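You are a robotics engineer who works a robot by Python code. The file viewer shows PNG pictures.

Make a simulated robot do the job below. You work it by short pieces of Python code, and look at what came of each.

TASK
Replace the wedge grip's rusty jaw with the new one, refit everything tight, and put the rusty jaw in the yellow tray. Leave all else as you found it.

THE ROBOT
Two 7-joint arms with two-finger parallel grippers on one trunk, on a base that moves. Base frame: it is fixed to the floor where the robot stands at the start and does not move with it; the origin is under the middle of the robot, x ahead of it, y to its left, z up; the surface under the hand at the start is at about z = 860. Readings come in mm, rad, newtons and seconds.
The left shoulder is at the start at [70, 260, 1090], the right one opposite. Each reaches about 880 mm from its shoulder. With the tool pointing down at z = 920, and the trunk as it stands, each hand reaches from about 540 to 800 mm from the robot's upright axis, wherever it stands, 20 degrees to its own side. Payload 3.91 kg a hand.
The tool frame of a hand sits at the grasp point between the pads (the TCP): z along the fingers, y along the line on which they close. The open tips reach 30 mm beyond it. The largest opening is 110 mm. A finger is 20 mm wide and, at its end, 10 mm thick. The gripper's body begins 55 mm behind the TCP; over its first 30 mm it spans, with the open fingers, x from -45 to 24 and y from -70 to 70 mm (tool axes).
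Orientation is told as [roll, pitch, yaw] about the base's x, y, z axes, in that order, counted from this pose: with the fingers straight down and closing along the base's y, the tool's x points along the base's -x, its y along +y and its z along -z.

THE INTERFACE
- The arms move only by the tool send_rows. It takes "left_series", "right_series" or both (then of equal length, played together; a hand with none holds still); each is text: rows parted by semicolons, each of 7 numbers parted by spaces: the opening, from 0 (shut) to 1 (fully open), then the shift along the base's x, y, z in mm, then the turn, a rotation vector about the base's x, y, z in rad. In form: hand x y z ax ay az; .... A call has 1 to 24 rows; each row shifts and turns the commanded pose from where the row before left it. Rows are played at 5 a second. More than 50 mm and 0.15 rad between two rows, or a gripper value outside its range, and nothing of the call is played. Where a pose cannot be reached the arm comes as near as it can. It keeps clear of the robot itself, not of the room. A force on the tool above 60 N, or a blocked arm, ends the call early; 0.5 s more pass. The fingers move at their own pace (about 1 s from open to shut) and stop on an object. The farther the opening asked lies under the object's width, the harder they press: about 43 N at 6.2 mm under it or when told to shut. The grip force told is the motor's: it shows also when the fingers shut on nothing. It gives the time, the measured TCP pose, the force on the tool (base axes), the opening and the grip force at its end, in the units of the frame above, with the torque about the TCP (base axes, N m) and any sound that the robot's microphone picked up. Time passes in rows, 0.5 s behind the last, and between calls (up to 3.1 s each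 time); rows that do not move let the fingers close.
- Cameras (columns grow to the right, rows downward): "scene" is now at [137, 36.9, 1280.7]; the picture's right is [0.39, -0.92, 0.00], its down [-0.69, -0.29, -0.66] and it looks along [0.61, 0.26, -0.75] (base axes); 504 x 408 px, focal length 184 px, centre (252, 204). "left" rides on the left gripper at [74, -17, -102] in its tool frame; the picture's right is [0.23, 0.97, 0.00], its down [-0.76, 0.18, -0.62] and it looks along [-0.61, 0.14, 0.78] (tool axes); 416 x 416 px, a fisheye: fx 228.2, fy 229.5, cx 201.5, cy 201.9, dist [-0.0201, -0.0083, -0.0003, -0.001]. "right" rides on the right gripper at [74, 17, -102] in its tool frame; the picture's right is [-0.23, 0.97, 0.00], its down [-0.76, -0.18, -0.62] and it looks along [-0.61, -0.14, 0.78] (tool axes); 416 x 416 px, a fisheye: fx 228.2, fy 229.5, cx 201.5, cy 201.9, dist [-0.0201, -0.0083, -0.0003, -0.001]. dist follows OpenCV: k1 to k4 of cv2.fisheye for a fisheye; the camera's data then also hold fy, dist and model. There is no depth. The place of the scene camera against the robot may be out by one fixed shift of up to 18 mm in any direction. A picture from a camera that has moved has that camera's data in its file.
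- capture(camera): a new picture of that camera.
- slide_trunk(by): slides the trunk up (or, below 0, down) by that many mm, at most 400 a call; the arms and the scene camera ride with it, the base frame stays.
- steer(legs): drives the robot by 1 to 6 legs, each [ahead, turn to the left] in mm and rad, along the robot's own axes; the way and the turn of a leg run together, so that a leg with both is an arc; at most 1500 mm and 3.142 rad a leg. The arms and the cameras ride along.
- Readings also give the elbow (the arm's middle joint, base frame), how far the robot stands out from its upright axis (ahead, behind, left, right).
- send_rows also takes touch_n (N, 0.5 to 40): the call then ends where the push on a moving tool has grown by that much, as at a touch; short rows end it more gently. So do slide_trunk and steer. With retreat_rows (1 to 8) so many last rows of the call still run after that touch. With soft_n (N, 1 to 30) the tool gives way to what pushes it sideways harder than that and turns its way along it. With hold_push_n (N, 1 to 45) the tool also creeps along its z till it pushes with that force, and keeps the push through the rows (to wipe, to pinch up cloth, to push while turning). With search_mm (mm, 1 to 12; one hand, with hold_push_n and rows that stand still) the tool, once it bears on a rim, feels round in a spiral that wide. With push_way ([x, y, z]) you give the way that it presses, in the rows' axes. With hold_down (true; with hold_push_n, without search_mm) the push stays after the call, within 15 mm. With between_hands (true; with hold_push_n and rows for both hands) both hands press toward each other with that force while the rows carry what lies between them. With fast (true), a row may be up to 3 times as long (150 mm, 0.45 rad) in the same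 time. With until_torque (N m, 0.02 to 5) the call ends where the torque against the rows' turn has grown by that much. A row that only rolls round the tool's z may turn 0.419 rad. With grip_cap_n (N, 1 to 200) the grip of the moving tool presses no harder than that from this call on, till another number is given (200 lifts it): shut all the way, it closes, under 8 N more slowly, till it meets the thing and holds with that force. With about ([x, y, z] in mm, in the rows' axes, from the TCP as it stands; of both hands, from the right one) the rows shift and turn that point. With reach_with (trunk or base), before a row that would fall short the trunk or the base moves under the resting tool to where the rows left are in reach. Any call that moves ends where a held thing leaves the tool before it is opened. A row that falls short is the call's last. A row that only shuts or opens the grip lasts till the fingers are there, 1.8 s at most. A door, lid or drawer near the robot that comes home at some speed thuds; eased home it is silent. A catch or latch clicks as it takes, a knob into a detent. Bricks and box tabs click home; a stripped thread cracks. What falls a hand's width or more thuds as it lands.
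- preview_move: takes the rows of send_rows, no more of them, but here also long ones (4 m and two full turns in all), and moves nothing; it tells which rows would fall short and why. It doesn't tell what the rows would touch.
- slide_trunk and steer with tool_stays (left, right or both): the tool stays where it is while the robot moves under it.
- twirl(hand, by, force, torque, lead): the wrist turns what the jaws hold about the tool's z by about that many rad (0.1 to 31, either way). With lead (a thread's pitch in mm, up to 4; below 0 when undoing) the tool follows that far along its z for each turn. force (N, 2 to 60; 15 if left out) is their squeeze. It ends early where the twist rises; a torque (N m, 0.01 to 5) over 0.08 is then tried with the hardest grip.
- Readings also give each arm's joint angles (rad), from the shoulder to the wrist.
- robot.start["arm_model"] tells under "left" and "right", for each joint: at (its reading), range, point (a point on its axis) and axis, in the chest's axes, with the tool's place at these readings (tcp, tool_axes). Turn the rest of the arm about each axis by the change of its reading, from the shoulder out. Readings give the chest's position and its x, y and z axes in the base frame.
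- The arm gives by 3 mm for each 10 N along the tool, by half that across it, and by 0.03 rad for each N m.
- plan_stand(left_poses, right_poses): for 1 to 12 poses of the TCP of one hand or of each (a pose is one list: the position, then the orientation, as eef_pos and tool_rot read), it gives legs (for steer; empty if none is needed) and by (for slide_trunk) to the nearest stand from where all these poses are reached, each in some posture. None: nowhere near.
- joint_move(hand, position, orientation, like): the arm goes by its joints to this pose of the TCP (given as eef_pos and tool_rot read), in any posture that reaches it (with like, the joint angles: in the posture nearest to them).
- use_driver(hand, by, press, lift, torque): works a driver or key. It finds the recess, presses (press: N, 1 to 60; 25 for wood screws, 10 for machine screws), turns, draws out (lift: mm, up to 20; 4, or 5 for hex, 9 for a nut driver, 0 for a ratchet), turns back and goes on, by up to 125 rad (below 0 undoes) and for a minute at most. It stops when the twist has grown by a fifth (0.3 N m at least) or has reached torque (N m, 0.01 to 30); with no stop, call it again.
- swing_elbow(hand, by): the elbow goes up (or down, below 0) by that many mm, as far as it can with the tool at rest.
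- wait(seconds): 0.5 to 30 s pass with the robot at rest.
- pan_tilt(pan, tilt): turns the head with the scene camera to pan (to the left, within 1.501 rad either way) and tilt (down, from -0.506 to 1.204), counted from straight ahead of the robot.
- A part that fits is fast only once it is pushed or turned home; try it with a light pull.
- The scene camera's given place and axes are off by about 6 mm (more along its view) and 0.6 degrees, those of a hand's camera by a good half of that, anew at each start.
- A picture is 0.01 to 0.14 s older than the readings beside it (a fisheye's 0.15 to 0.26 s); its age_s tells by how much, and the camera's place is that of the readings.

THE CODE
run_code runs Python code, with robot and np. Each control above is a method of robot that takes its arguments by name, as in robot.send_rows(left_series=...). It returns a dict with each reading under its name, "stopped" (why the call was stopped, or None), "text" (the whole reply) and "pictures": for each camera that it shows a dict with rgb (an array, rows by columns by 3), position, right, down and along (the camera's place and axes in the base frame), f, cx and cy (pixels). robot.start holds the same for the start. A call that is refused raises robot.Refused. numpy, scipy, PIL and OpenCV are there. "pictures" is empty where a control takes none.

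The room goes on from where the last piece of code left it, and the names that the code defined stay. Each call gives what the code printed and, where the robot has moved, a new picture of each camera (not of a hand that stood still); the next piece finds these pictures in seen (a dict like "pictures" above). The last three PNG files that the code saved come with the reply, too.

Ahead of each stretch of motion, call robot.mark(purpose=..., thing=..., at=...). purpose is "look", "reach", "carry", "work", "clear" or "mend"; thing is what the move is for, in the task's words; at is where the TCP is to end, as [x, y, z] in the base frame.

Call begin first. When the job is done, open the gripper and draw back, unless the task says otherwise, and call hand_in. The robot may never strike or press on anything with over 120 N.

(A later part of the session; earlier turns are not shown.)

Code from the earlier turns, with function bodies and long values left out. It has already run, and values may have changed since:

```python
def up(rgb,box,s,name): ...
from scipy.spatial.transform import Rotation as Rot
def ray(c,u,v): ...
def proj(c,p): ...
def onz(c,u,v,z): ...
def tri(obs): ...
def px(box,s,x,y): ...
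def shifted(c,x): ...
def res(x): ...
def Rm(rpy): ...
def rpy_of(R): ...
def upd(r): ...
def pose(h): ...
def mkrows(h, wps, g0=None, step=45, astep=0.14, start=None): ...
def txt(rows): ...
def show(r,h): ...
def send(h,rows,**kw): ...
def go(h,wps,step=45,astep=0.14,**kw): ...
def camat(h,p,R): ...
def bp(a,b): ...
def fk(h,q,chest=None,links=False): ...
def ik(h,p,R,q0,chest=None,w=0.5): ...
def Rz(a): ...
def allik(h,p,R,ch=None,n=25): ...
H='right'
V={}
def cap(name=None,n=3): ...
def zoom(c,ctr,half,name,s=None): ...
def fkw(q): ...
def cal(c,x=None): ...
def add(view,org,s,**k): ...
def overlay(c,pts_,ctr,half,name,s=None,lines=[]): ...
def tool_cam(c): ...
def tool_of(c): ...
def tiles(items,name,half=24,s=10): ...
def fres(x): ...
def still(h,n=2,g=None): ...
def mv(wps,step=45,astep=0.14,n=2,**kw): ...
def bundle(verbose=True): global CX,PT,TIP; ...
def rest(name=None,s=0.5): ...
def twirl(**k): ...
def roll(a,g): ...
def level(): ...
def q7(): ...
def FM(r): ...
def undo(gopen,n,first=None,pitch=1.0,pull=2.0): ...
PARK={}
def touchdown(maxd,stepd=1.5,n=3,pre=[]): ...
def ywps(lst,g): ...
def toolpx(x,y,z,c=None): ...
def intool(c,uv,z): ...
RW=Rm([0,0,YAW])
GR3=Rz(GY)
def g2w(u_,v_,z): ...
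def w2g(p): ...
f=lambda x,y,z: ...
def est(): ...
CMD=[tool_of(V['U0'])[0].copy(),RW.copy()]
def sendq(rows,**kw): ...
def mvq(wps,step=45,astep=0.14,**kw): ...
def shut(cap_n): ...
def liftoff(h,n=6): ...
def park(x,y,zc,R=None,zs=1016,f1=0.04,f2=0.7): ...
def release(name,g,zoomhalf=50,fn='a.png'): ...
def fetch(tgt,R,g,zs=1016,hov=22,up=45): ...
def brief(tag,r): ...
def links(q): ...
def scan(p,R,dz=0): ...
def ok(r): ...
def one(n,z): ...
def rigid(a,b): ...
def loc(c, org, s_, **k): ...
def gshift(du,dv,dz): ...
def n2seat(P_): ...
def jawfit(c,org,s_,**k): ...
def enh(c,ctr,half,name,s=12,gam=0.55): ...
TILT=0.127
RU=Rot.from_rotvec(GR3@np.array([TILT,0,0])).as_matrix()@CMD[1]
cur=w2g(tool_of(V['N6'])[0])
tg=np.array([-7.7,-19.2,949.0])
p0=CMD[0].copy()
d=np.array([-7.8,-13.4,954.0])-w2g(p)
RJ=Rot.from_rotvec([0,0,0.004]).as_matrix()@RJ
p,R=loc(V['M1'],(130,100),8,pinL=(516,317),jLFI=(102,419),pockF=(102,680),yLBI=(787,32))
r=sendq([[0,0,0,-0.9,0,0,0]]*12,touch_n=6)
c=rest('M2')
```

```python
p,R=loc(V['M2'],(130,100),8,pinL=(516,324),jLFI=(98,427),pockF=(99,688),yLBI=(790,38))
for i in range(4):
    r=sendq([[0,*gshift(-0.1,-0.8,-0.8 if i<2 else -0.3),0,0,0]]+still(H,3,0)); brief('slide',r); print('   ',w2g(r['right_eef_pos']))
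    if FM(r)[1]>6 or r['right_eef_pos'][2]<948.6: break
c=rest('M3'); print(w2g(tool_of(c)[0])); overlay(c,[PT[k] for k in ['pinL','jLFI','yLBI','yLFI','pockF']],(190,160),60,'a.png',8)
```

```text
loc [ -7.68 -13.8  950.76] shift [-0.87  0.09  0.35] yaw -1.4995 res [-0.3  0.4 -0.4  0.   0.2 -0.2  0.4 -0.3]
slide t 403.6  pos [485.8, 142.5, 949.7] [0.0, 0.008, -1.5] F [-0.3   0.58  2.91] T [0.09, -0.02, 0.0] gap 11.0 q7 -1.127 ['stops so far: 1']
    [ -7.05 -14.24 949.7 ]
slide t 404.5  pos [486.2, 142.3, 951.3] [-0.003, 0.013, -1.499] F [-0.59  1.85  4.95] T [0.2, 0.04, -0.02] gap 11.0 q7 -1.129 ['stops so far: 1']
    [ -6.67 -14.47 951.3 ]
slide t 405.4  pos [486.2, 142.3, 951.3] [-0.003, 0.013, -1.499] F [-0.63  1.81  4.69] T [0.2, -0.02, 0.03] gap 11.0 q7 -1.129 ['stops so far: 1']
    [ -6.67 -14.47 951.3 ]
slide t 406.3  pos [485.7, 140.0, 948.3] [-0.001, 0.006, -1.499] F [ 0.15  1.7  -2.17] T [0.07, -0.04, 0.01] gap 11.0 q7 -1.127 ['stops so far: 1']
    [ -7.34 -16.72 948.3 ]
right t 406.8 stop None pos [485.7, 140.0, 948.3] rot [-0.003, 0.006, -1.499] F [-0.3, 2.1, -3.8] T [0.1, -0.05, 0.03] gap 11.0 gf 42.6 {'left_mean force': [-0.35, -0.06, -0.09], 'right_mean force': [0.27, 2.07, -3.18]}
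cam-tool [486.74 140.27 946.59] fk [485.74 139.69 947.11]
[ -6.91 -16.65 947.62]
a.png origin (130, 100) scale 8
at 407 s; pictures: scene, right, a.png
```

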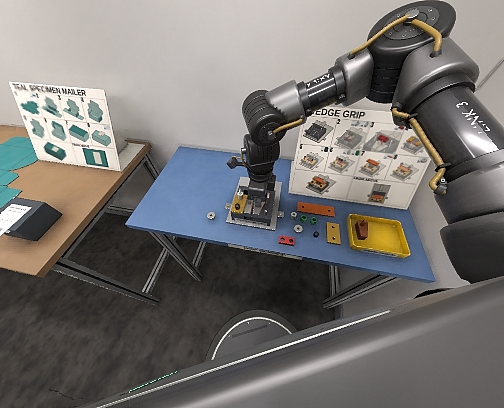

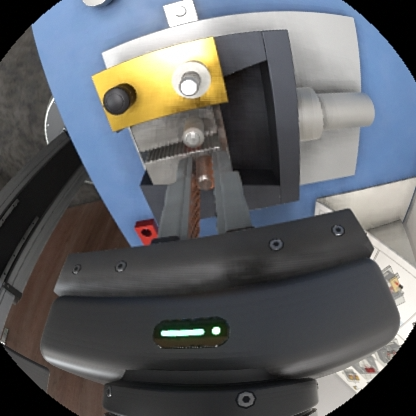

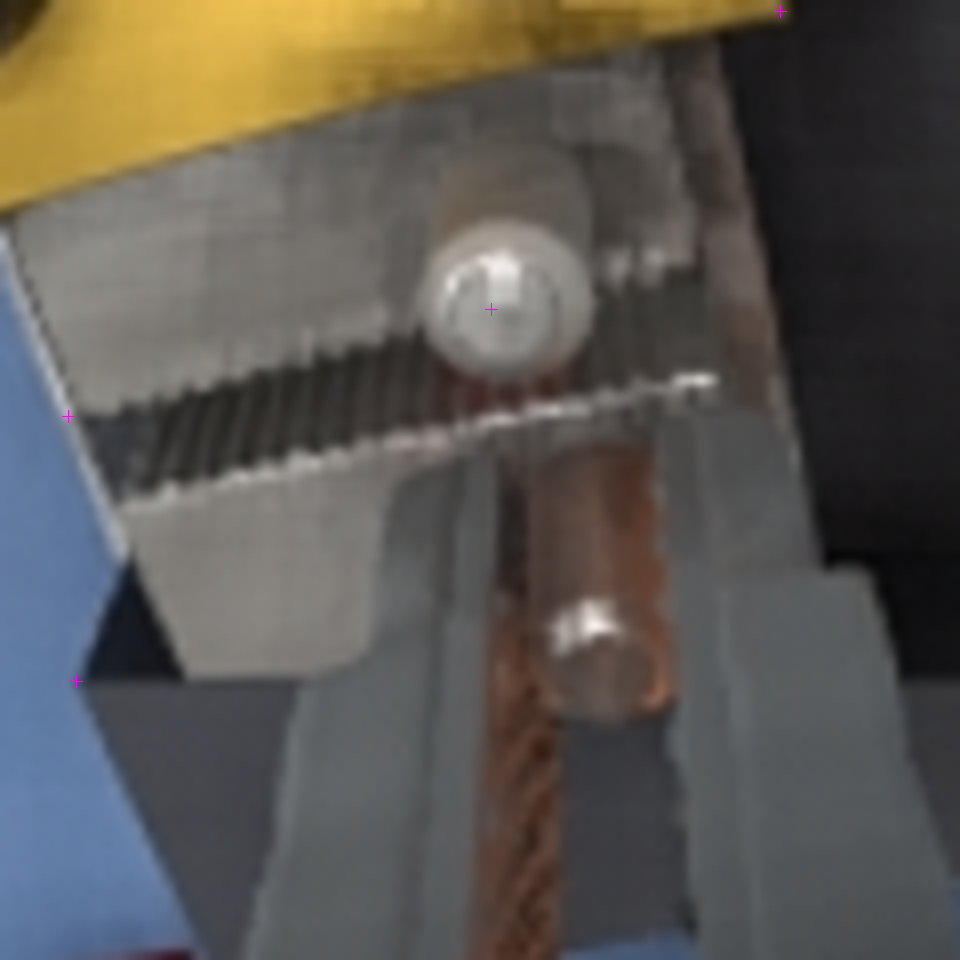

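```python
r=sendq([[0,*gshift(-0.2,0.9,0),0,0,0]]); brief('off wall',r)
r=sendq([[0,0,0,-0.8,0,0,0]]*10,touch_n=6); brief('seat',r)
c=rest('M4'); print(w2g(tool_of(c)[0])); overlay(c,[PT[k] for k in ['pinL','jLFI','yLBI','yLFI','pockF']],(190,160),60,'a.png',8)
```

```text
off wall t 407.4  pos [485.8, 141.0, 946.9] [-0.001, 0.004, -1.501] F [ 0.5 -0.7 -2. ] T [-0.07, -0.01, 0.01] gap 11.0 q7 -1.124 ['stops so far: 1']
seat t 409.4 stopped in row 7 (right hand): the force on the tool changed pos [485.8, 141.0, 946.8] [0.003, 0.0, -1.5] F [-0.3  0.6  0.5] T [-0.05, -0.06, 0.03] gap 11.0 q7 -1.122 ['stops so far: 1']
right t 409.9 stop None pos [485.8, 141.1, 946.7] rot [0.003, 0.0, -1.5] F [-0.2, 0.8, 0.4] T [-0.07, -0.03, -0.02] gap 11.0 gf 42.4 {'left_mean force': [0.33, 0.0, 0.18], 'right_mean force': [-0.4, 0.36, -0.06]}
cam-tool [484.62 140.13 947.32] fk [485.13 140.38 946.84]
[ -7.66 -15.98 946.95]
a.png origin (130, 100) scale 8
at 410 s; pictures: scene, a.png
```

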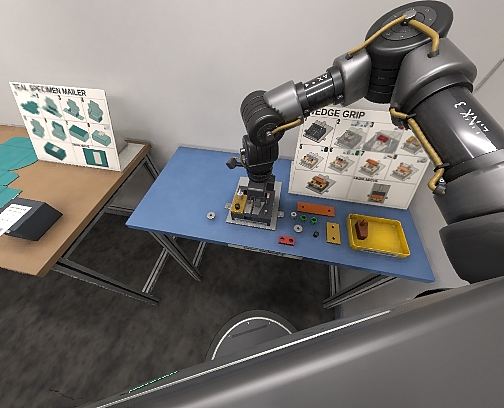

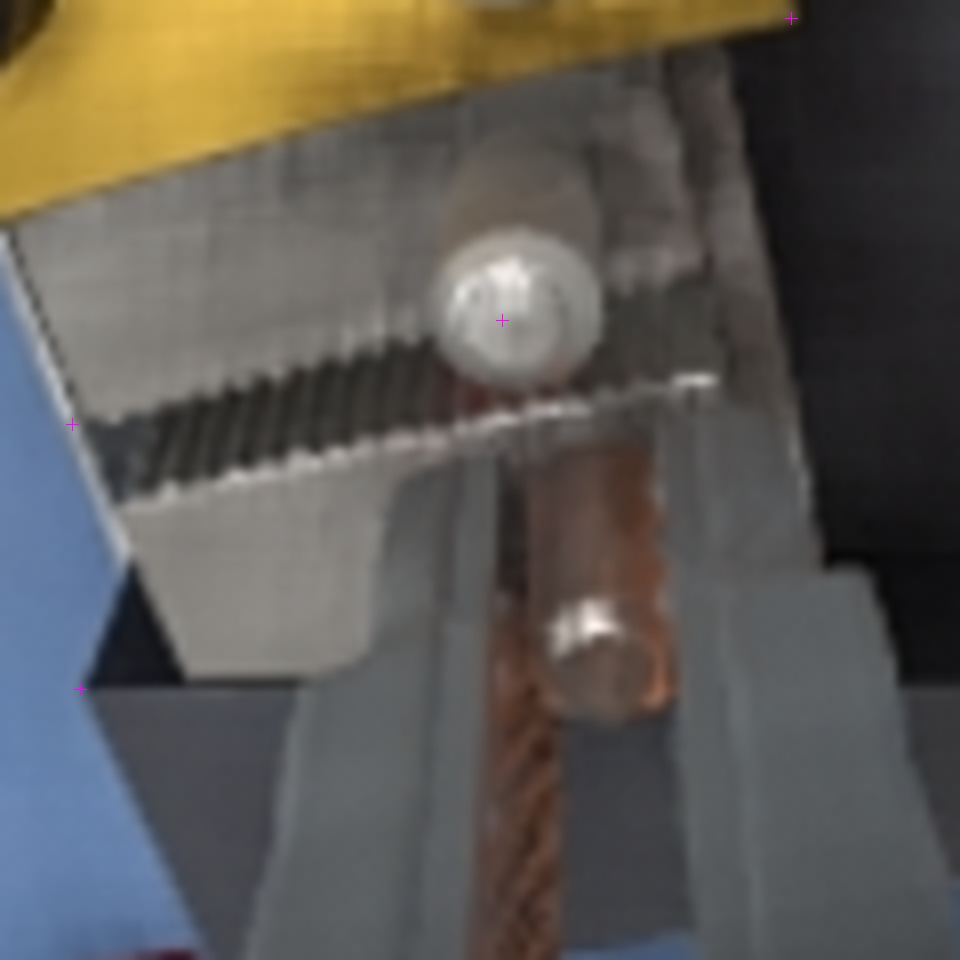

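```python
r=sendq([[0.21,0,0,0,0,0,0]]); brief('open',r)
c=rest('M5'); overlay(c,[PT[k] for k in ['pinL','jLFI','yLBI','yLFI','pockF']],(190,160),60,'a.png',8)
```

```text
open t 410.6  pos [486.0, 141.2, 946.6] [0.002, 0.008, -1.502] F [-0.15 -0.14  0.08] T [0.05, 0.01, -0.01] gap 22.9 q7 -1.124 ['stops so far: 1']
right t 411.1 stop None pos [486.0, 141.1, 946.6] rot [0.002, 0.008, -1.502] F [0.2, 0.1, 0.3] T [0.06, 0.01, 0.02] gap 22.9 gf 0.1 {'left_mean force': [-0.16, -0.05, -0.2], 'right_mean force': [-0.03, 0.08, -0.02]}
cam-tool [485.5  140.98 946.16] fk [485.36 140.28 946.48]
a.png origin (130, 100) scale 8
at 411 s; pictures: scene, right, a.png
```

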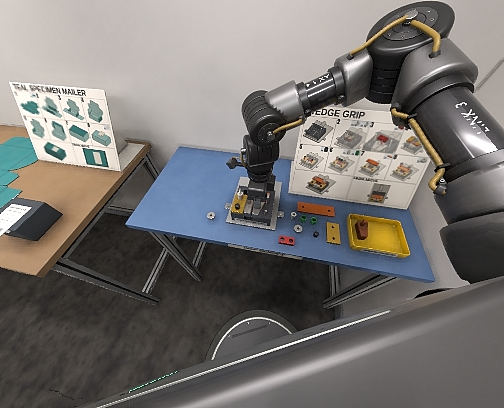

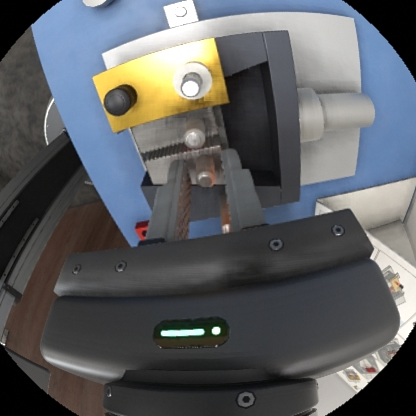

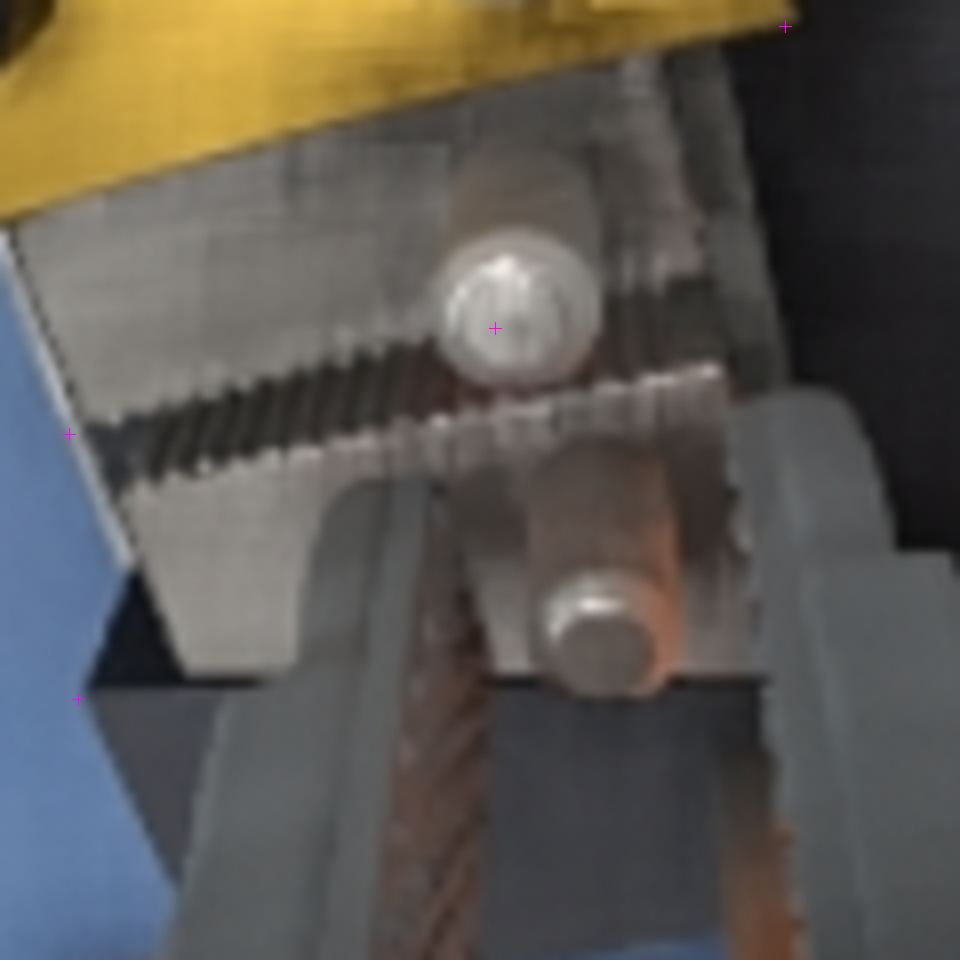

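```python
robot.mark(purpose='clear',thing='new jaw',at=[485,141,1004])
r=mvq([(CMD[0]+[0,0,14],RW,0.21,14),(CMD[0]+[0,0,58],RW,0.26,22)])
c=rest('N7'); overlay(c,[PT[k] for k in ['pinL','jLFI','yLBI','yLFI','pockF','jRFI','jRFO','jRBI','pinR','nutR']]+[one('jRBO',914.5)],(190,135),60,'a.png',8)
print(PARK['link'])
```

```text
mv t 412.3  pos [485.7, 139.7, 1005.8] [-0.005, -0.001, -1.495] F [-0.5 -0.1  0.2] T [0.02, 0.0, 0.01] gap 28.1 q7 -1.117 ['stops so far: 1']
   err [ 2.29 -0.76  1.  ]
right t 412.8 stop None pos [485.6, 139.7, 1005.6] rot [-0.005, -0.001, -1.495] F [-0.3, -0.3, 0.9] T [0.01, 0.0, 0.0] gap 28.1 gf 0.0 {'left_mean force': [-0.38, -0.09, 0.15], 'right_mean force': [0.12, 0.18, -0.1]}
cam-tool [ 485.25  139.61 1006.74] fk [ 485.19  139.62 1005.4 ]
a.png origin (130, 75) scale 8
(array([402. ,  26. , 892.9]), array([[-0.07,  1.  ,  0.  ],
       [ 1.  ,  0.07,  0.  ],
       [ 0.  ,  0.  , -1.  ]]), array([401.43,  25.02, 892.43]))
at 413 s; pictures: scene, right, a.png
```

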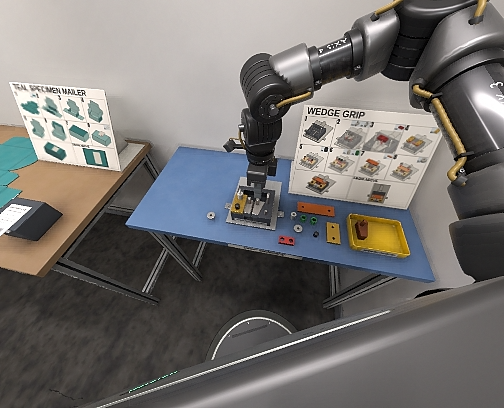

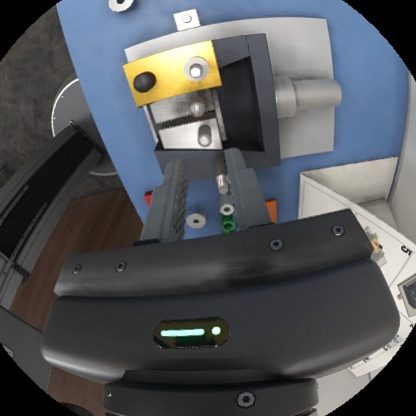

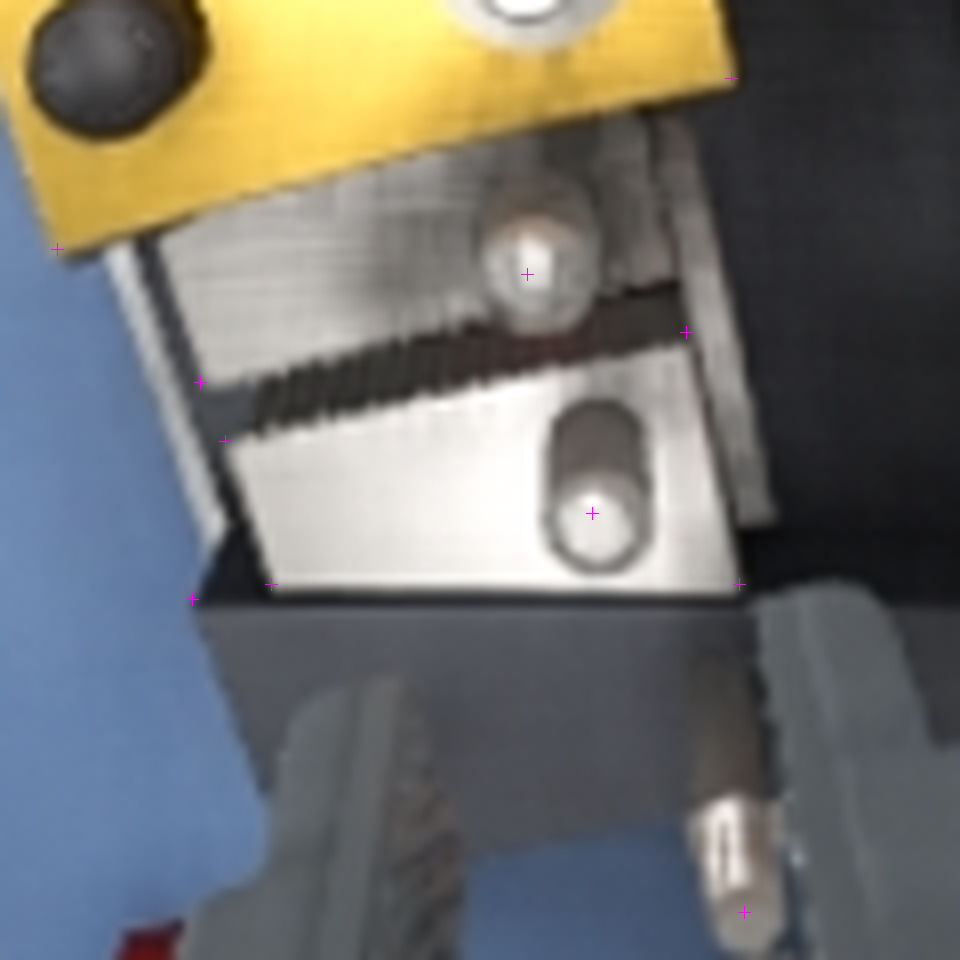

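```python
p,R=loc(V['N7'],(130,75),8,pinL=(534,278),jLFI=(205,390),yLBI=(737,85),yLFI=(58,257),nutR=(748,921),pockF=(194,607))
x=jawfit(V['N7'],(130,75),8,FI=(229,447),FO=(274,591),BO=(742,591),BI=(688,342),pin=(597,527))
print('pinR',w2g(onz(cal(V['N7']),*px((130,75),8,597,527),938.5)),'pinL',w2g(onz(cal(V['N7']),*px((130,75),8,534,278),938.5)))
def pick(name,g,R=None,dz=0,bias=(-0.8,0.8),zs=1005):
    R=RW if R is None else R; t=PARK[name][2]+[bias[0],bias[1],dz]; p=CMD[0]
    rv=Rot.from_matrix(R@CMD[1].T).as_rotvec(); Rf=lambda f: Rot.from_rotvec(f*rv).as_matrix()@CMD[1]
    w=[] if p[2]>zs-3 else [(np.r_[p[:2],zs],Rf(0.1),None)]
    return mvq(w+[(np.r_[p[:2]+0.72*(t[:2]-p[:2]),zs-3],Rf(0.75),g),(t+[0,0,50],R,g),(t+[0,0,20],R,g,18),(t,R,g,7)])
robot.mark(purpose='reach',thing='red link',at=list(PARK['link'][2]))
r=pick('link',0.31)
c=rest('L0'); zoom(c,(204,170),60,'a.png')
```

```text
loc [  -7.85  -16.34 1005.7 ] shift [-0.3   0.68 -0.35] yaw -1.4954 res [-0.3  0.4 -0.2 -0.1 -0.1 -0.   0.3 -0.1  0.1 -0.1  0.2 -0.2]
jaw shift [ 0.22 -0.08 -0.32] deg [ 0.19 -0.15 -0.33] res [-0.5  0.5  0.3 -0.4 -0.3 -0.   0.6  0.1 -0.1 -0.2]
   FI [-49.19  -3.71 913.66]
   FO [-48.72 -22.17 913.17]
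   BO [  4.6  -35.   913.73]
   BI [  5.31  -3.65 913.98]
   pin [ -7.77 -12.66 938.92]
pinR [ -7.75 -13.03 938.5 ] pinL [ -7.72  13.91 938.5 ]
mv t 415.2  pos [402.5, 26.5, 893.6] [-0.005, -0.003, -1.495] F [ 0.4 -0.3 -0.5] T [0.01, -0.06, 0.01] gap 34.4 q7 -0.829 ['stops so far: 1']
   err [1.87 0.68 1.17]
right t 415.7 stop None pos [402.4, 26.5, 893.7] rot [-0.003, -0.003, -1.495] F [-0.6, -0.7, 0.0] T [-0.01, 0.0, 0.02] gap 34.4 gf 0.0 {'left_mean force': [0.31, 0.1, 0.08], 'right_mean force': [0.12, 0.31, -0.01]}
cam-tool [401.35  25.4  893.25] fk [402.54  25.73 893.35]
a.png origin (144, 110) scale 8
at 416 s; pictures: scene, right, a.png
```

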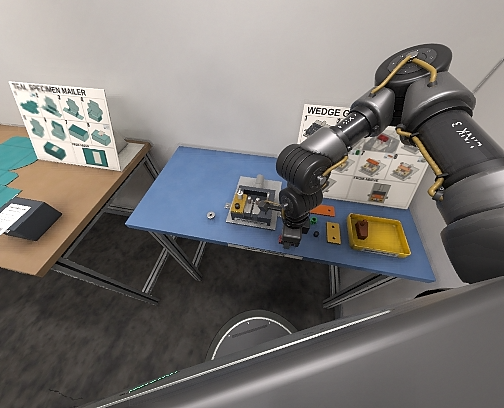

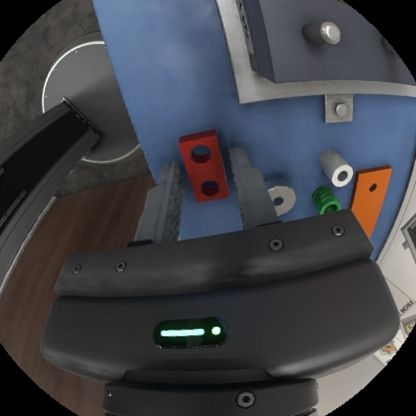

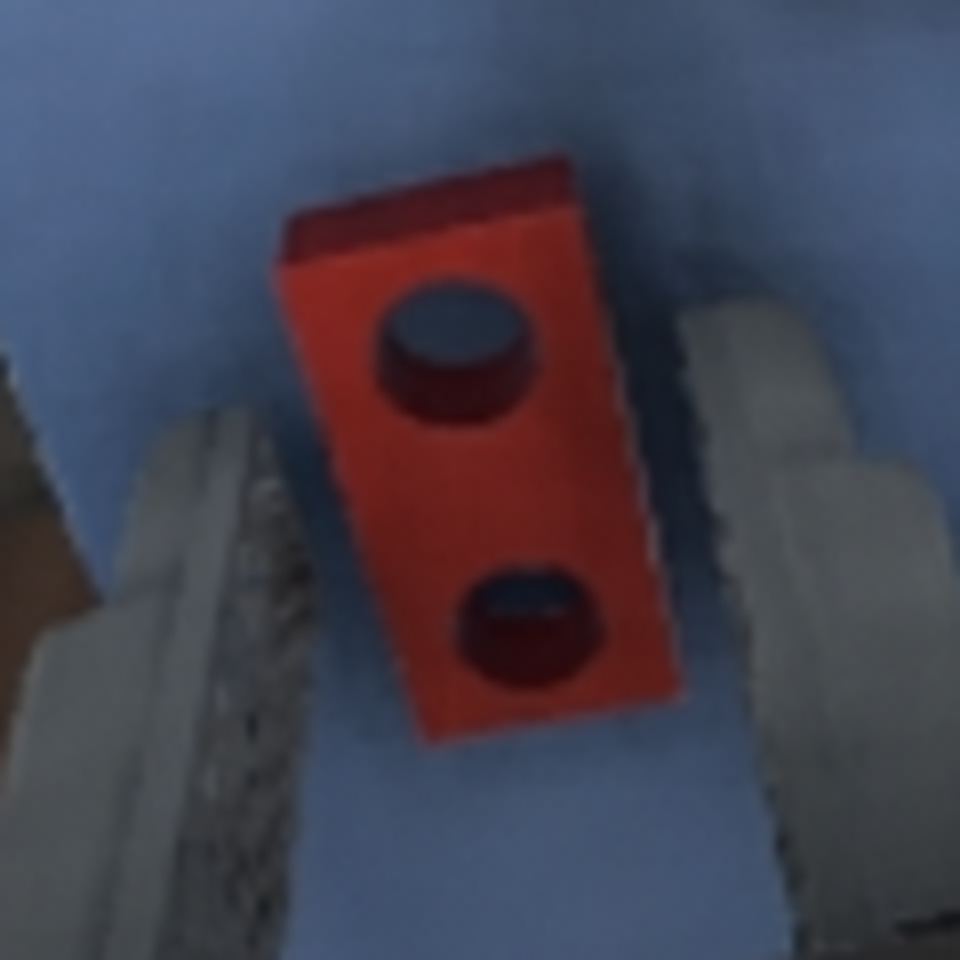

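```python
robot.mark(purpose='carry',thing='red link',at=list(g2w(-7.9,0,947.5)))
r=shut(25)
def bring(tgt,R=None,zs=1014,hov=0):
    R=RW if R is None else R; p=CMD[0]; t=np.array(tgt,float)
    rv=Rot.from_matrix(R@CMD[1].T).as_rotvec(); Rf=lambda f: Rot.from_rotvec(f*rv).as_matrix()@CMD[1]
    return mvq([(p+[0,0,12],None,None,12),(p+[0,0,55],Rf(0.1),None),(np.r_[p[:2]+0.3*(t[:2]-p[:2]),zs],Rf(0.45),None),(np.r_[t[:2],max(zs,t[2]+14)],R,None),(t,R,None,9)])
r=bring(g2w(-7.9,0.3,979)+[-1.5,0.8,0])
c=rest('L1'); print(w2g(tool_of(c)[0])); overlay(c,[PT[k] for k in ['pinL','jLFI','yLBI','yLFI','pockF','nutL','nutR']],(190,150),70,'a.png',7)
```

```text
shut t 416.9  pos [402.5, 26.7, 893.6] [-0.003, -0.003, -1.495] F [ 0.05 -0.3   0.19] T [0.04, 0.01, 0.0] gap 23.6 q7 -0.829 ['stops so far: 1']
   grip 22.9
mv t 419.6  pos [483.1, 157.9, 980.1] [-0.005, -0.003, -1.495] F [ 0.1 -0.1 -1. ] T [-0.01, 0.0, -0.02] gap 23.6 q7 -1.124 ['stops so far: 1']
   err [0.74 0.17 1.1 ]
right t 420.1 stop None pos [483.1, 158.0, 979.9] rot [-0.005, -0.003, -1.495] F [0.2, -0.3, -0.3] T [-0.01, 0.0, 0.04] gap 23.6 gf 23.5 {'left_mean force': [0.37, 0.38, -0.01], 'right_mean force': [-0.02, 0.27, -0.08]}
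cam-tool [484.38 156.6  978.36] fk [482.64 156.39 979.91]
[ -8.11   0.82 979.29]
a.png origin (120, 80) scale 7
at 420 s; pictures: scene, right, a.png
```

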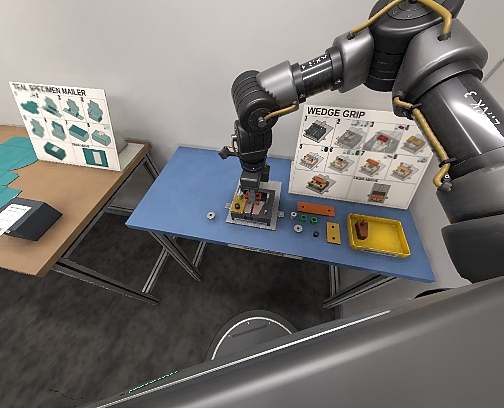

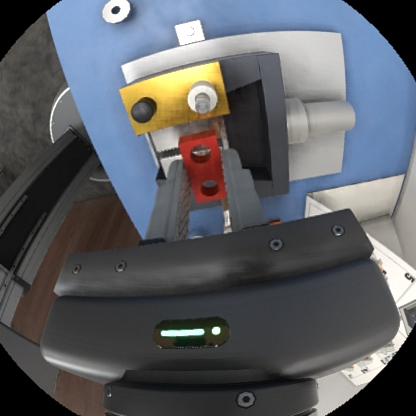

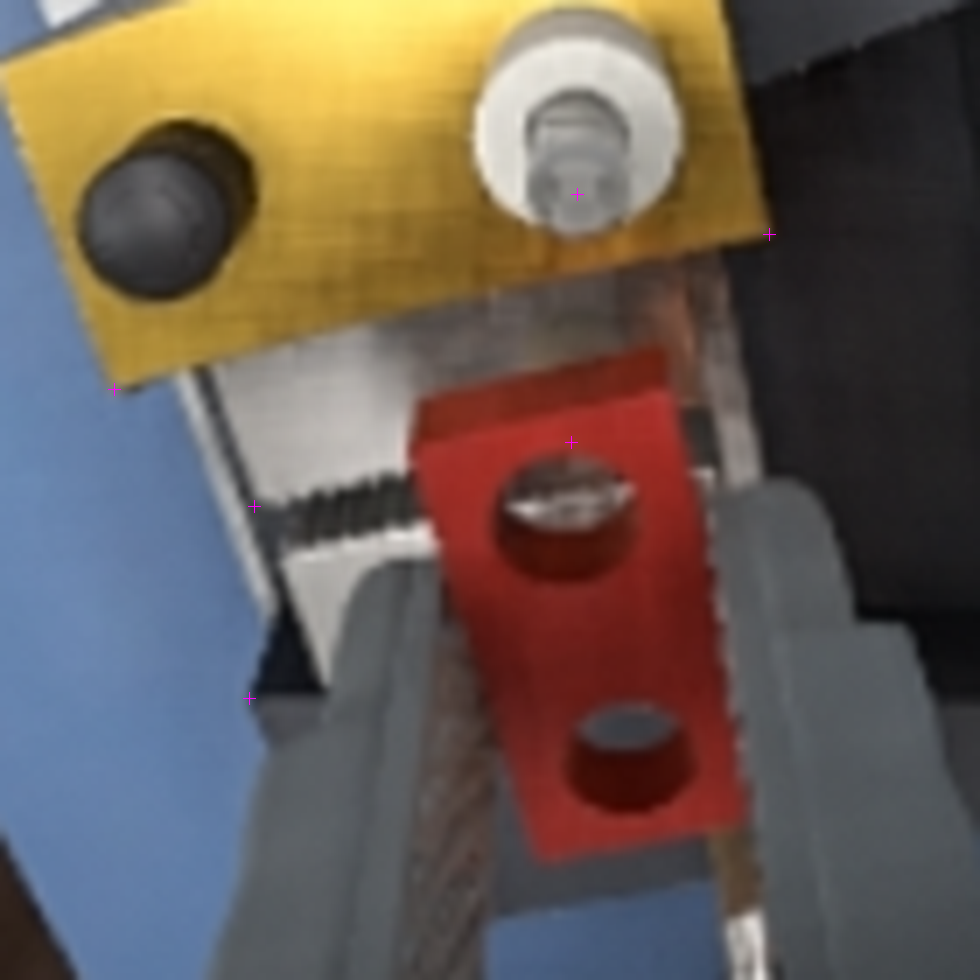

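```python
c=V['L1']; p,R=loc(c,(120,80),7,nutL=(578,191),yLFI=(117,389),yLBI=(772,236),jLFI=(258,508),pockF=(253,698),yLFO=(1,72))
def held(c,org,s_,xy,z):
    p,R=tool_of(c); t=intool(c,px(org,s_,*xy),z); return t,w2g(p+R@t)
hl=held(c,(120,80),7,(565,519),21.4); hr=held(c,(120,80),7,(630,758),21.4); print(hl,hr)
pl=w2g(PT['pinL'])[:2]*0.5+np.array([-7.72,13.91])*0.5; pr=np.array([-7.9,-13.1])
d=(pl+pr)/2-(hl[1][:2]+hr[1][:2])/2; print('need',d,'K2',intool(V['K2'],px((145,100),8,440,420),21.2),intool(V['K2'],px((145,100),8,519,698),21.2))
```

```text
loc [ -8.31   0.98 979.64] shift [-0.21  0.14  0.35] yaw -1.4960 res [ 0.4  0.5  0.1  0.1 -0.2 -0.1 -0.2 -0.2 -0.   0.1 -0.4 -0.6]
(array([14.4 ,  0.06, 21.4 ]), array([ -8.36,  15.29, 958.17])) (array([-11.58,   0.28,  21.4 ]), array([ -8.15, -10.69, 958.29]))
need [ 0.35 -2.01] K2 [15.68 -0.08 21.2 ] [-10.61   0.4   21.2 ]
at 420 s; pictures: none, as the robot has not moved
```

```python
p1,_=loc(V['K1'],(145,100),8,nutL=(432,198),pinL=(432,507),yLBI=(706,210))
d2=w2g(p1)[:2]+[0,1.1]-w2g(p)[:2]; print(d2)
dd=(d+d2)/2; print(dd)
r=mvq([(CMD[0]+gshift(dd[0],dd[1],-4.5),RW,0,2.5)])
c=rest('L2'); print(w2g(tool_of(c)[0])); overlay(c,[PT[k] for k in ['pinL','jLFI','yLBI','yLFI','pockF','nutL','nutR']],(190,150),70,'a.png',7)
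```

```text
loc [ -7.41  -0.95 947.4 ] shift [0.49 0.05 0.19] yaw -1.5007 res [-0.2  0.   0.2  0.3  0.2 -0.3]
[ 0.9  -0.83]
[ 0.62 -1.42]
mv t 420.9  pos [484.8, 156.2, 975.1] [-0.005, -0.003, -1.495] F [0.6 0.  0. ] T [-0.01, -0.01, 0.01] gap 23.6 q7 -1.131 ['stops so far: 1']
   err [ 1.71 -0.16  0.6 ]
right t 421.4 stop None pos [484.8, 156.1, 975.3] rot [-0.005, -0.003, -1.495] F [-0.1, 0.5, 0.1] T [0.01, -0.05, 0.0] gap 23.6 gf 22.7 {'left_mean force': [0.07, 0.05, -0.36], 'right_mean force': [0.16, 0.35, -0.21]}
cam-tool [486.22 155.73 974.17] fk [484.44 154.01 974.87]
[ -6.47  -0.79 974.85]
a.png origin (120, 80) scale 7
at 421 s; pictures: scene, right, a.png
```

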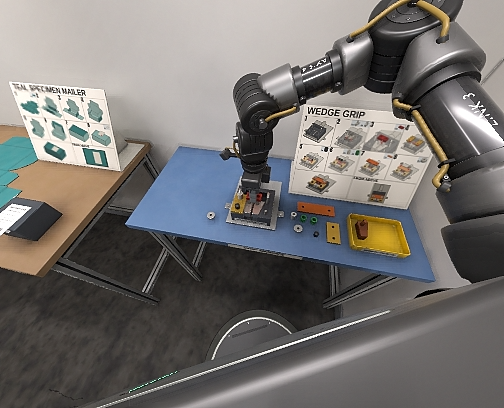

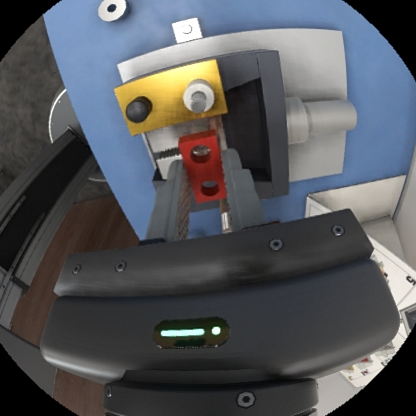

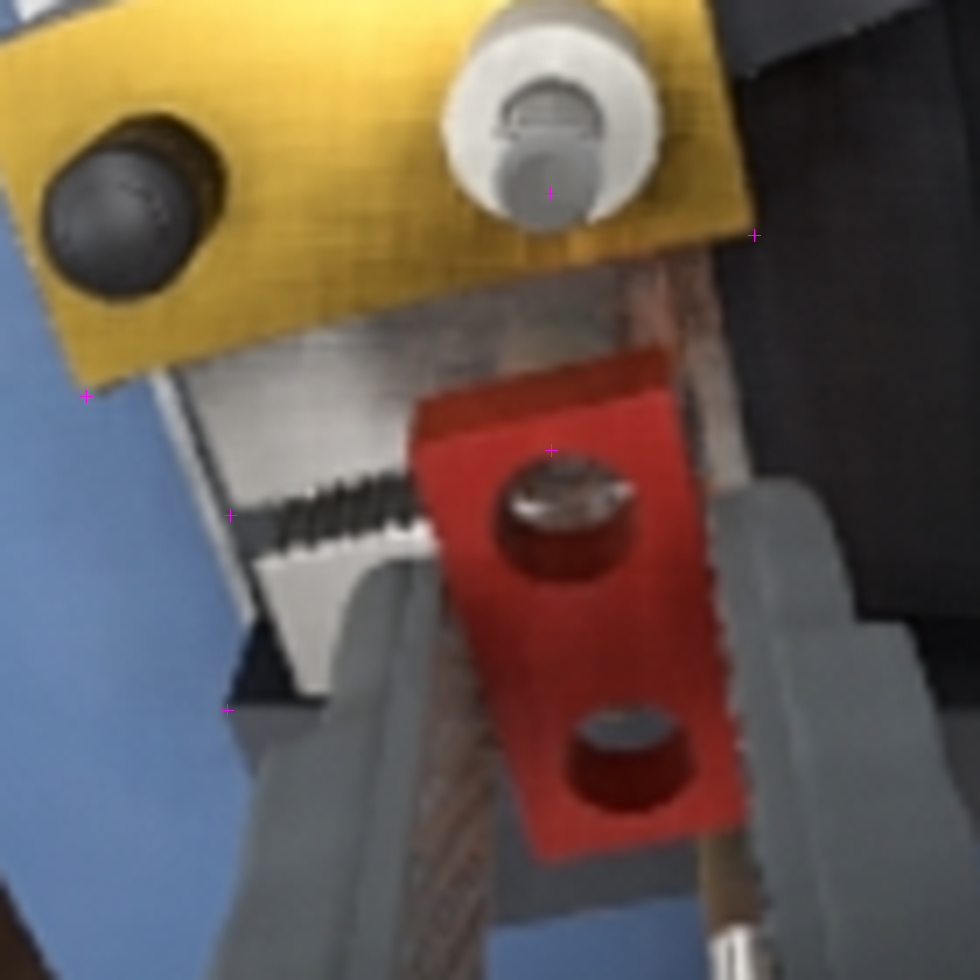

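```python
p,R=loc(V['L2'],(120,80),7,nutL=(549,186),yLFI=(87,393),yLBI=(755,228),jLFI=(233,513),pockF=(226,704))
r=sendq([[0,*gshift(-0.6,0.4,-1.0),0,0,0]]); brief('trim',r)
r=sendq([[0,0,0,-1.0,0,0,0]]*6+[[0,0,0,-2.0,0,0,0]]*8+[[0,0,0,-1.0,0,0,0]]*10,touch_n=7); brief('seat',r)
c=rest('L3'); print(w2g(tool_of(c)[0])); overlay(c,[PT[k] for k in ['pinL','pinR','jLFI','yLBI','lkFL','lkBL','nutL']],(205,160),60,'a.png',8)
```

```text
loc [ -6.61  -1.31 975.04] shift [-0.1  -0.53  0.19] yaw -1.4956 res [ 0.1  0.  -0.1 -0.2  0.   0.3 -0.4 -0.3  0.3  0.3]
trim t 421.7  pos [484.5, 155.9, 975.1] [-0.005, -0.003, -1.495] F [-0.4 -0.5 -0.7] T [-0.02, -0.01, -0.03] gap 23.6 q7 -1.131 ['stops so far: 1']
seat t 426.7 stopped in row 22 (right hand): the force on the tool change pos [484.5, 156.9, 947.0] [-0.003, -0.003, -1.495] F [0.8 0.4 0.2] T [0.0, -0.04, 0.01] gap 23.6 q7 -1.14 ['stops so far: 1']
right t 427.2 stop None pos [484.5, 156.9, 947.0] rot [-0.003, -0.003, -1.495] F [0.2, -0.6, 0.5] T [-0.02, -0.01, -0.02] gap 23.6 gf 23.4 {'left_mean force': [0.0, 0.22, -0.01], 'right_mean force': [-0.08, -0.32, 0.72]}
cam-tool [484.39 157.17 948.63] fk [483.31 155.81 948.  ]
[ -7.3    0.33 947.65]
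a.png origin (145, 100) scale 8
at 427 s; pictures: scene, right, a.png
```

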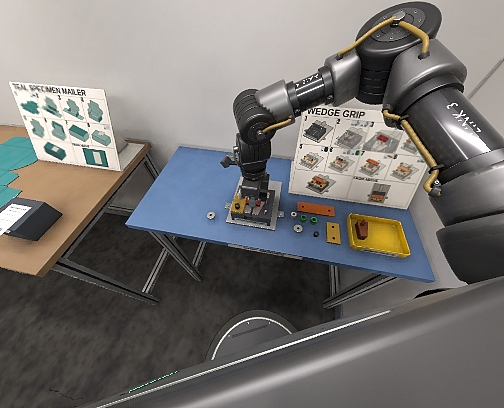

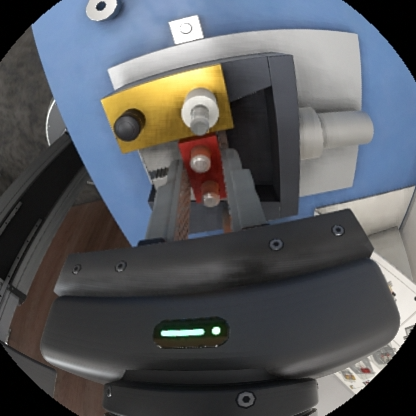

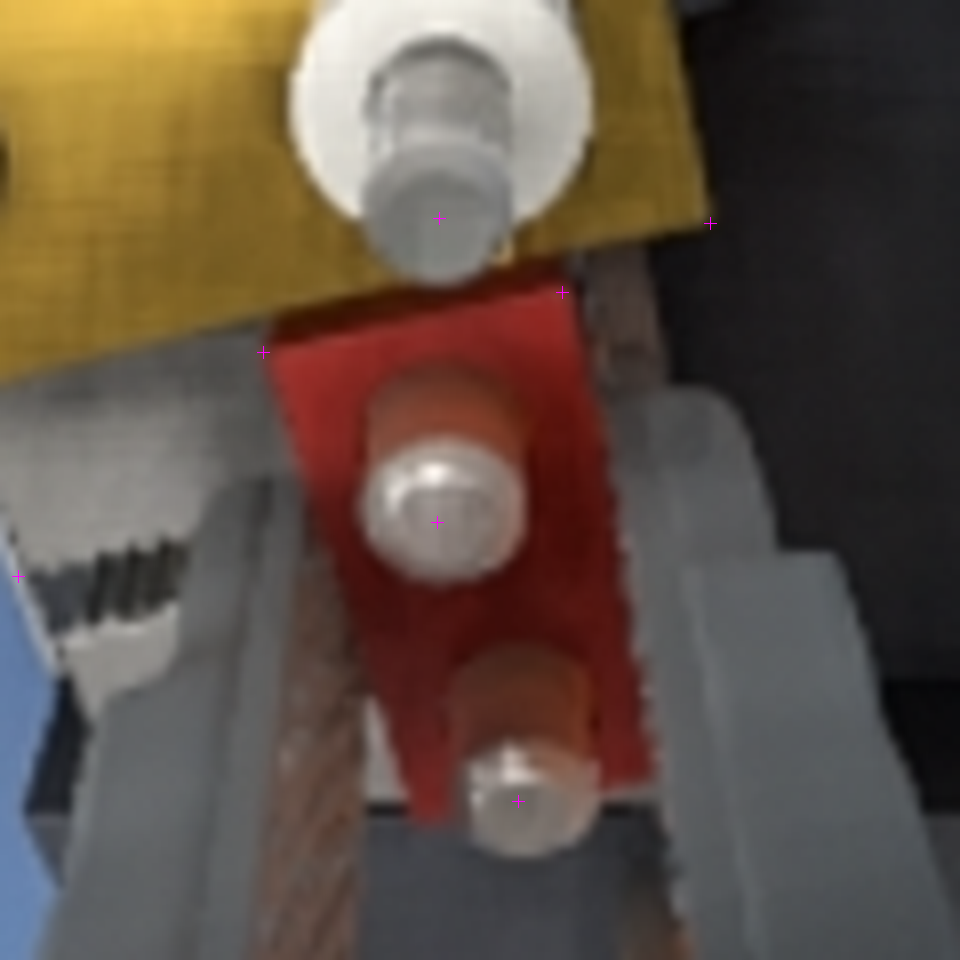

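```python
for p in ([469,-117,893],[469,-117,945],[474,-42,1002],[470,-60,1010]): print(p,[(round(qq[2],2),round(el[1])) for qq,el in scan(p,RW)][1:5])
robot.mark(purpose='clear',thing='red link',at=[484,156,1005])
r=sendq([[0.31,0,0,0,0,0,0]])
r=mvq([(CMD[0]+[0,0,16],RW,0.31,16),(CMD[0]+[0,0,58],RW,0.4,22)])
c=rest('L4'); overlay(c,[PT[k] for k in ['pinL','pinR','jLFI','jRFI','jRFO','yLBI','lkFL','lkBL','nutL','nutR']],(195,140),60,'a.png',8)
```

```text
[469, -117, 893] [(np.float64(-2.4), -295), (np.float64(-2.25), -309), (np.float64(-2.1), -320), (np.float64(-1.95), -328)]
[469, -117, 945] [(np.float64(-2.4), -305), (np.float64(-2.25), -317), (np.float64(-2.1), -326), (np.float64(-1.95), -332)]
[474, -42, 1002] [(np.float64(-2.4), -226), (np.float64(-2.25), -240), (np.float64(-2.1), -250), (np.float64(-1.95), -256)]
[470, -60, 1010] [(np.float64(-2.4), -248), (np.float64(-2.25), -261), (np.float64(-2.1), -270), (np.float64(-1.95), -276)]
mv t 428.8  pos [484.3, 156.7, 1005.2] [-0.003, -0.001, -1.497] F [ 0.4 -1.1  1. ] T [0.02, 0.01, -0.01] gap 44.3 q7 -1.126 ['stops so far: 1']
   err [ 1.84 -0.02  0.2 ]
right t 429.3 stop None pos [484.4, 156.8, 1005.0] rot [-0.003, -0.003, -1.497] F [-1.3, -0.6, -0.2] T [-0.02, -0.02, 0.03] gap 44.3 gf 0.1 {'left_mean force': [-0.36, -0.28, 0.02], 'right_mean force': [0.03, 0.26, 0.35]}
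cam-tool [ 484.33  157.82 1005.12] fk [ 482.93  156.37 1005.69]
a.png origin (135, 80) scale 8
at 429 s; pictures: scene, right, a.png
```

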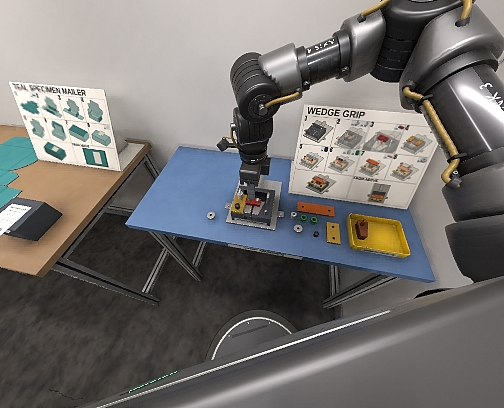

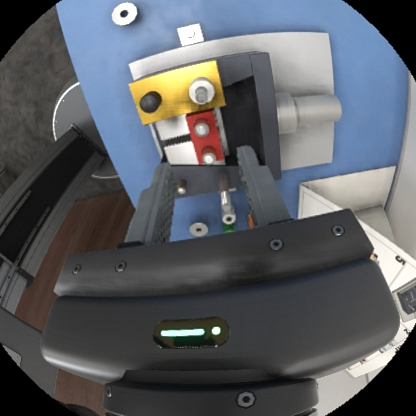

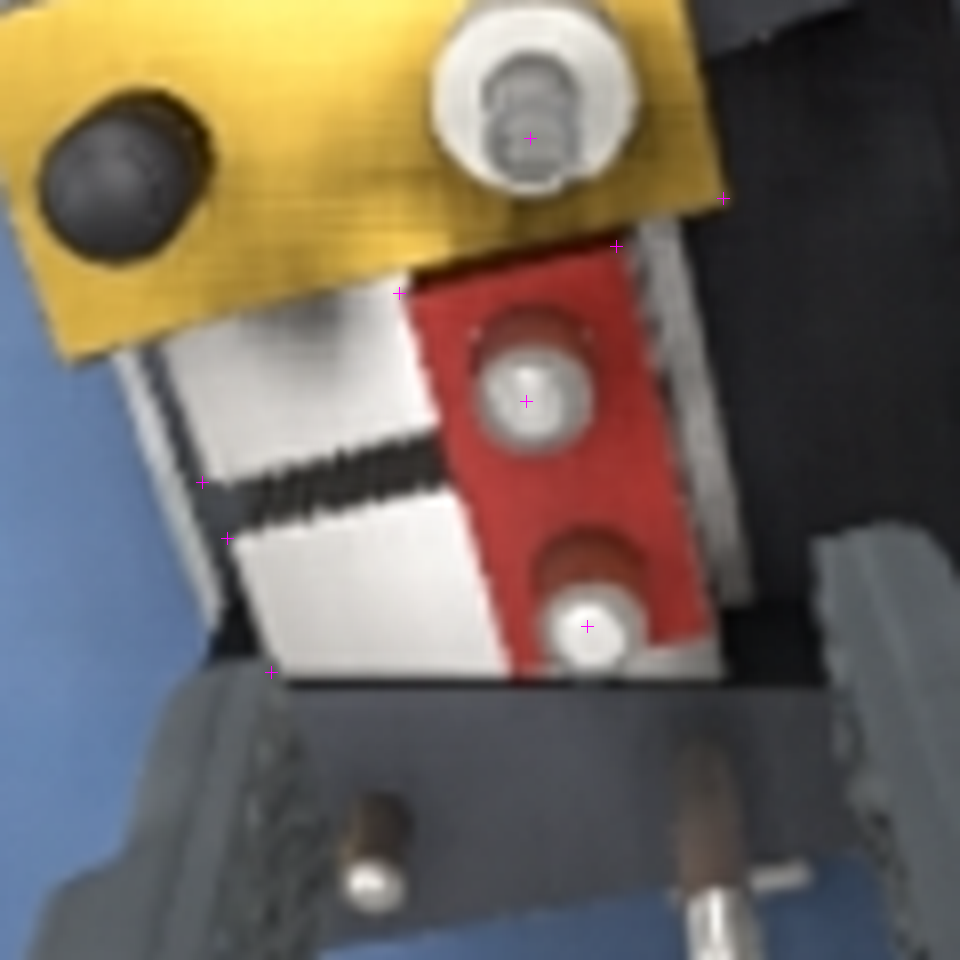

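```python
add('L4',(135,80),8,nutL=(531,140),yLBI=(725,203),yLFI=(68,362),shortR=(374,887))
robot.mark(purpose='reach',thing='right yellow plate',at=list(PARK['plate'][2]))
r=pick('plate',0.76,bias=(-1.5,0.5),dz=-0.5); print(r['right_elbow'])
c=rest('PL0'); zoom(c,(204,170),80,'a.png')
```

```text
mv t 432.4  pos [468.4, -119.7, 893.4] [-0.001, -0.003, -1.495] F [-0.6 -0.2  0. ] T [-0.02, 0.03, 0.01] gap 83.3 q7 -1.314 ['stops so far: 1']
   err [ 1.14 -2.22  0.64]
[546.5, -315.0, 1258.9]
right t 432.9 stop None pos [468.6, -119.6, 893.3] rot [0.001, -0.001, -1.495] F [0.4, -0.5, -0.1] T [0.04, 0.01, 0.0] gap 83.3 gf 0.0 {'left_mean force': [0.19, -0.07, 0.2], 'right_mean force': [0.14, -0.17, 0.18]}
cam-tool [ 469.35 -118.39  893.95] fk [ 467.76 -119.97  893.93]
a.png origin (124, 90) scale 6
at 433 s; pictures: scene, right, a.png
```

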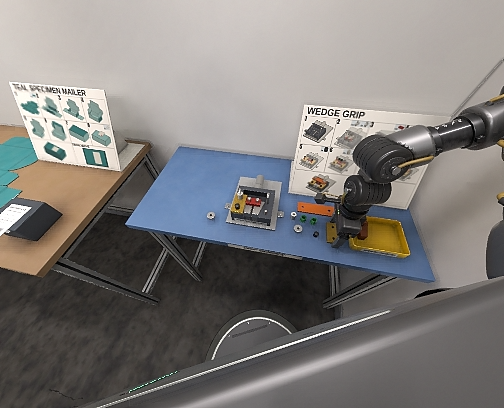

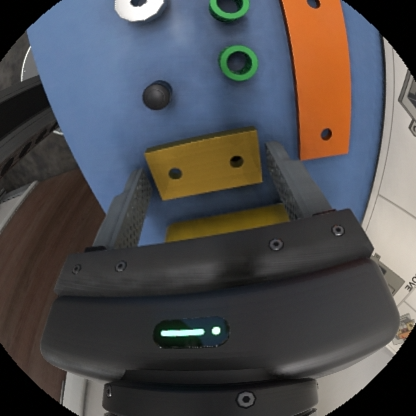

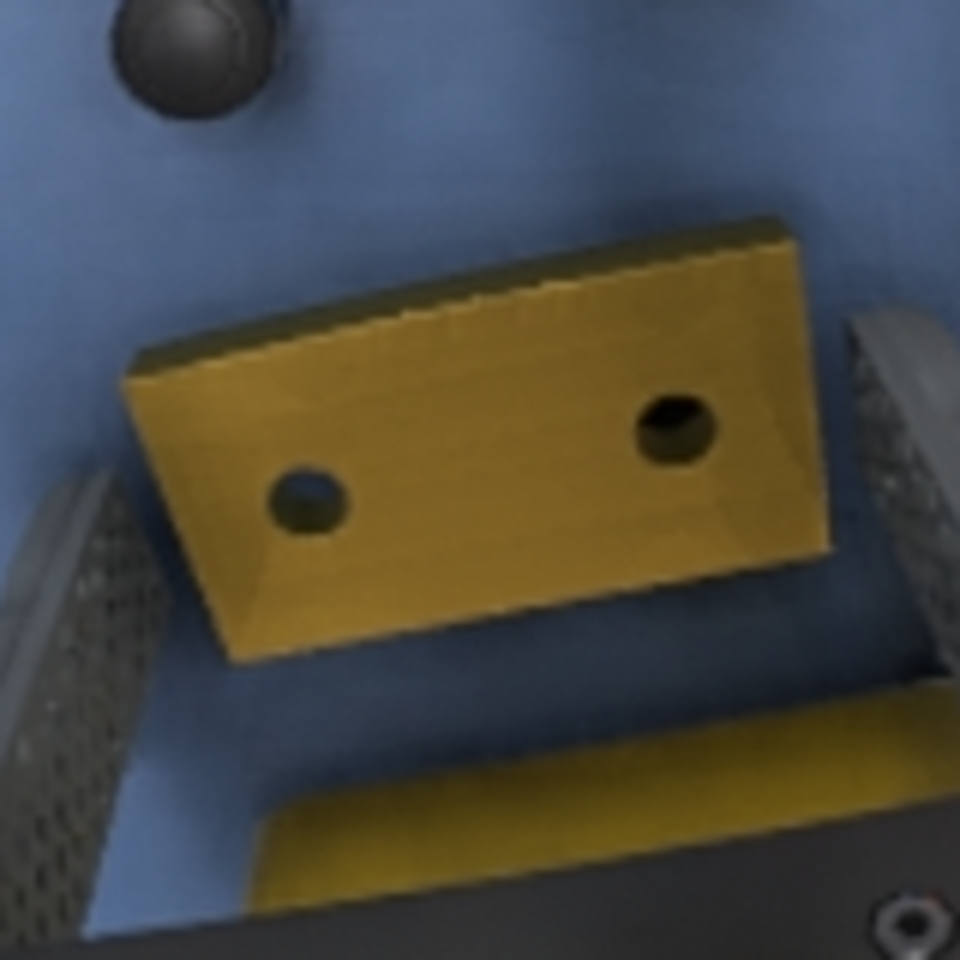

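```python
robot.mark(purpose='carry',thing='right yellow plate',at=list(g2w(-20.6,-48,947.5)))
r=shut(30)
r=bring(g2w(-20.6,-48.3,1004)+[-1.5,0.8,0],zs=1016)
c=rest('PL1'); print(w2g(tool_of(c)[0])); overlay(c,[PT[k] for k in ['pinL','pinR','jLFI','yLBI','yLFI','pockF','nutL','nutR']],(195,110),95,'a.png',5); zoom(c,(205,165),65,'b.png',8)
```

```text
shut t 434.2  pos [468.9, -119.5, 893.2] [-0.001, -0.001, -1.495] F [-0.01 -0.03  0.58] T [0.01, -0.07, -0.03] gap 74.0 q7 -1.318 ['stops so far: 1']
   grip 26.2
mv t 437.6  pos [476.4, 108.3, 1004.9] [-0.001, -0.003, -1.495] F [ 0.3  0.  -2.2] T [0.0, 0.01, 0.0] gap 74.0 q7 -1.058 ['stops so far: 1']
   err [ 3.06 -0.02  0.9 ]
right t 438.1 stop None pos [475.3, 107.7, 1004.0] rot [-0.001, -0.001, -1.495] F [0.8, -0.1, -2.4] T [0.0, 0.0, 0.02] gap 74.0 gf 26.2 {'left_mean force': [0.08, -0.58, -0.29], 'right_mean force': [0.17, -0.16, -1.8]}
cam-tool [ 475.08  107.01 1003.16] fk [ 475.13  107.41 1004.08]
[ -20.24  -48.42 1003.66]
a.png origin (100, 15) scale 5
b.png origin (140, 100) scale 8
at 438 s; pictures: scene, right, a.png, b.png
```

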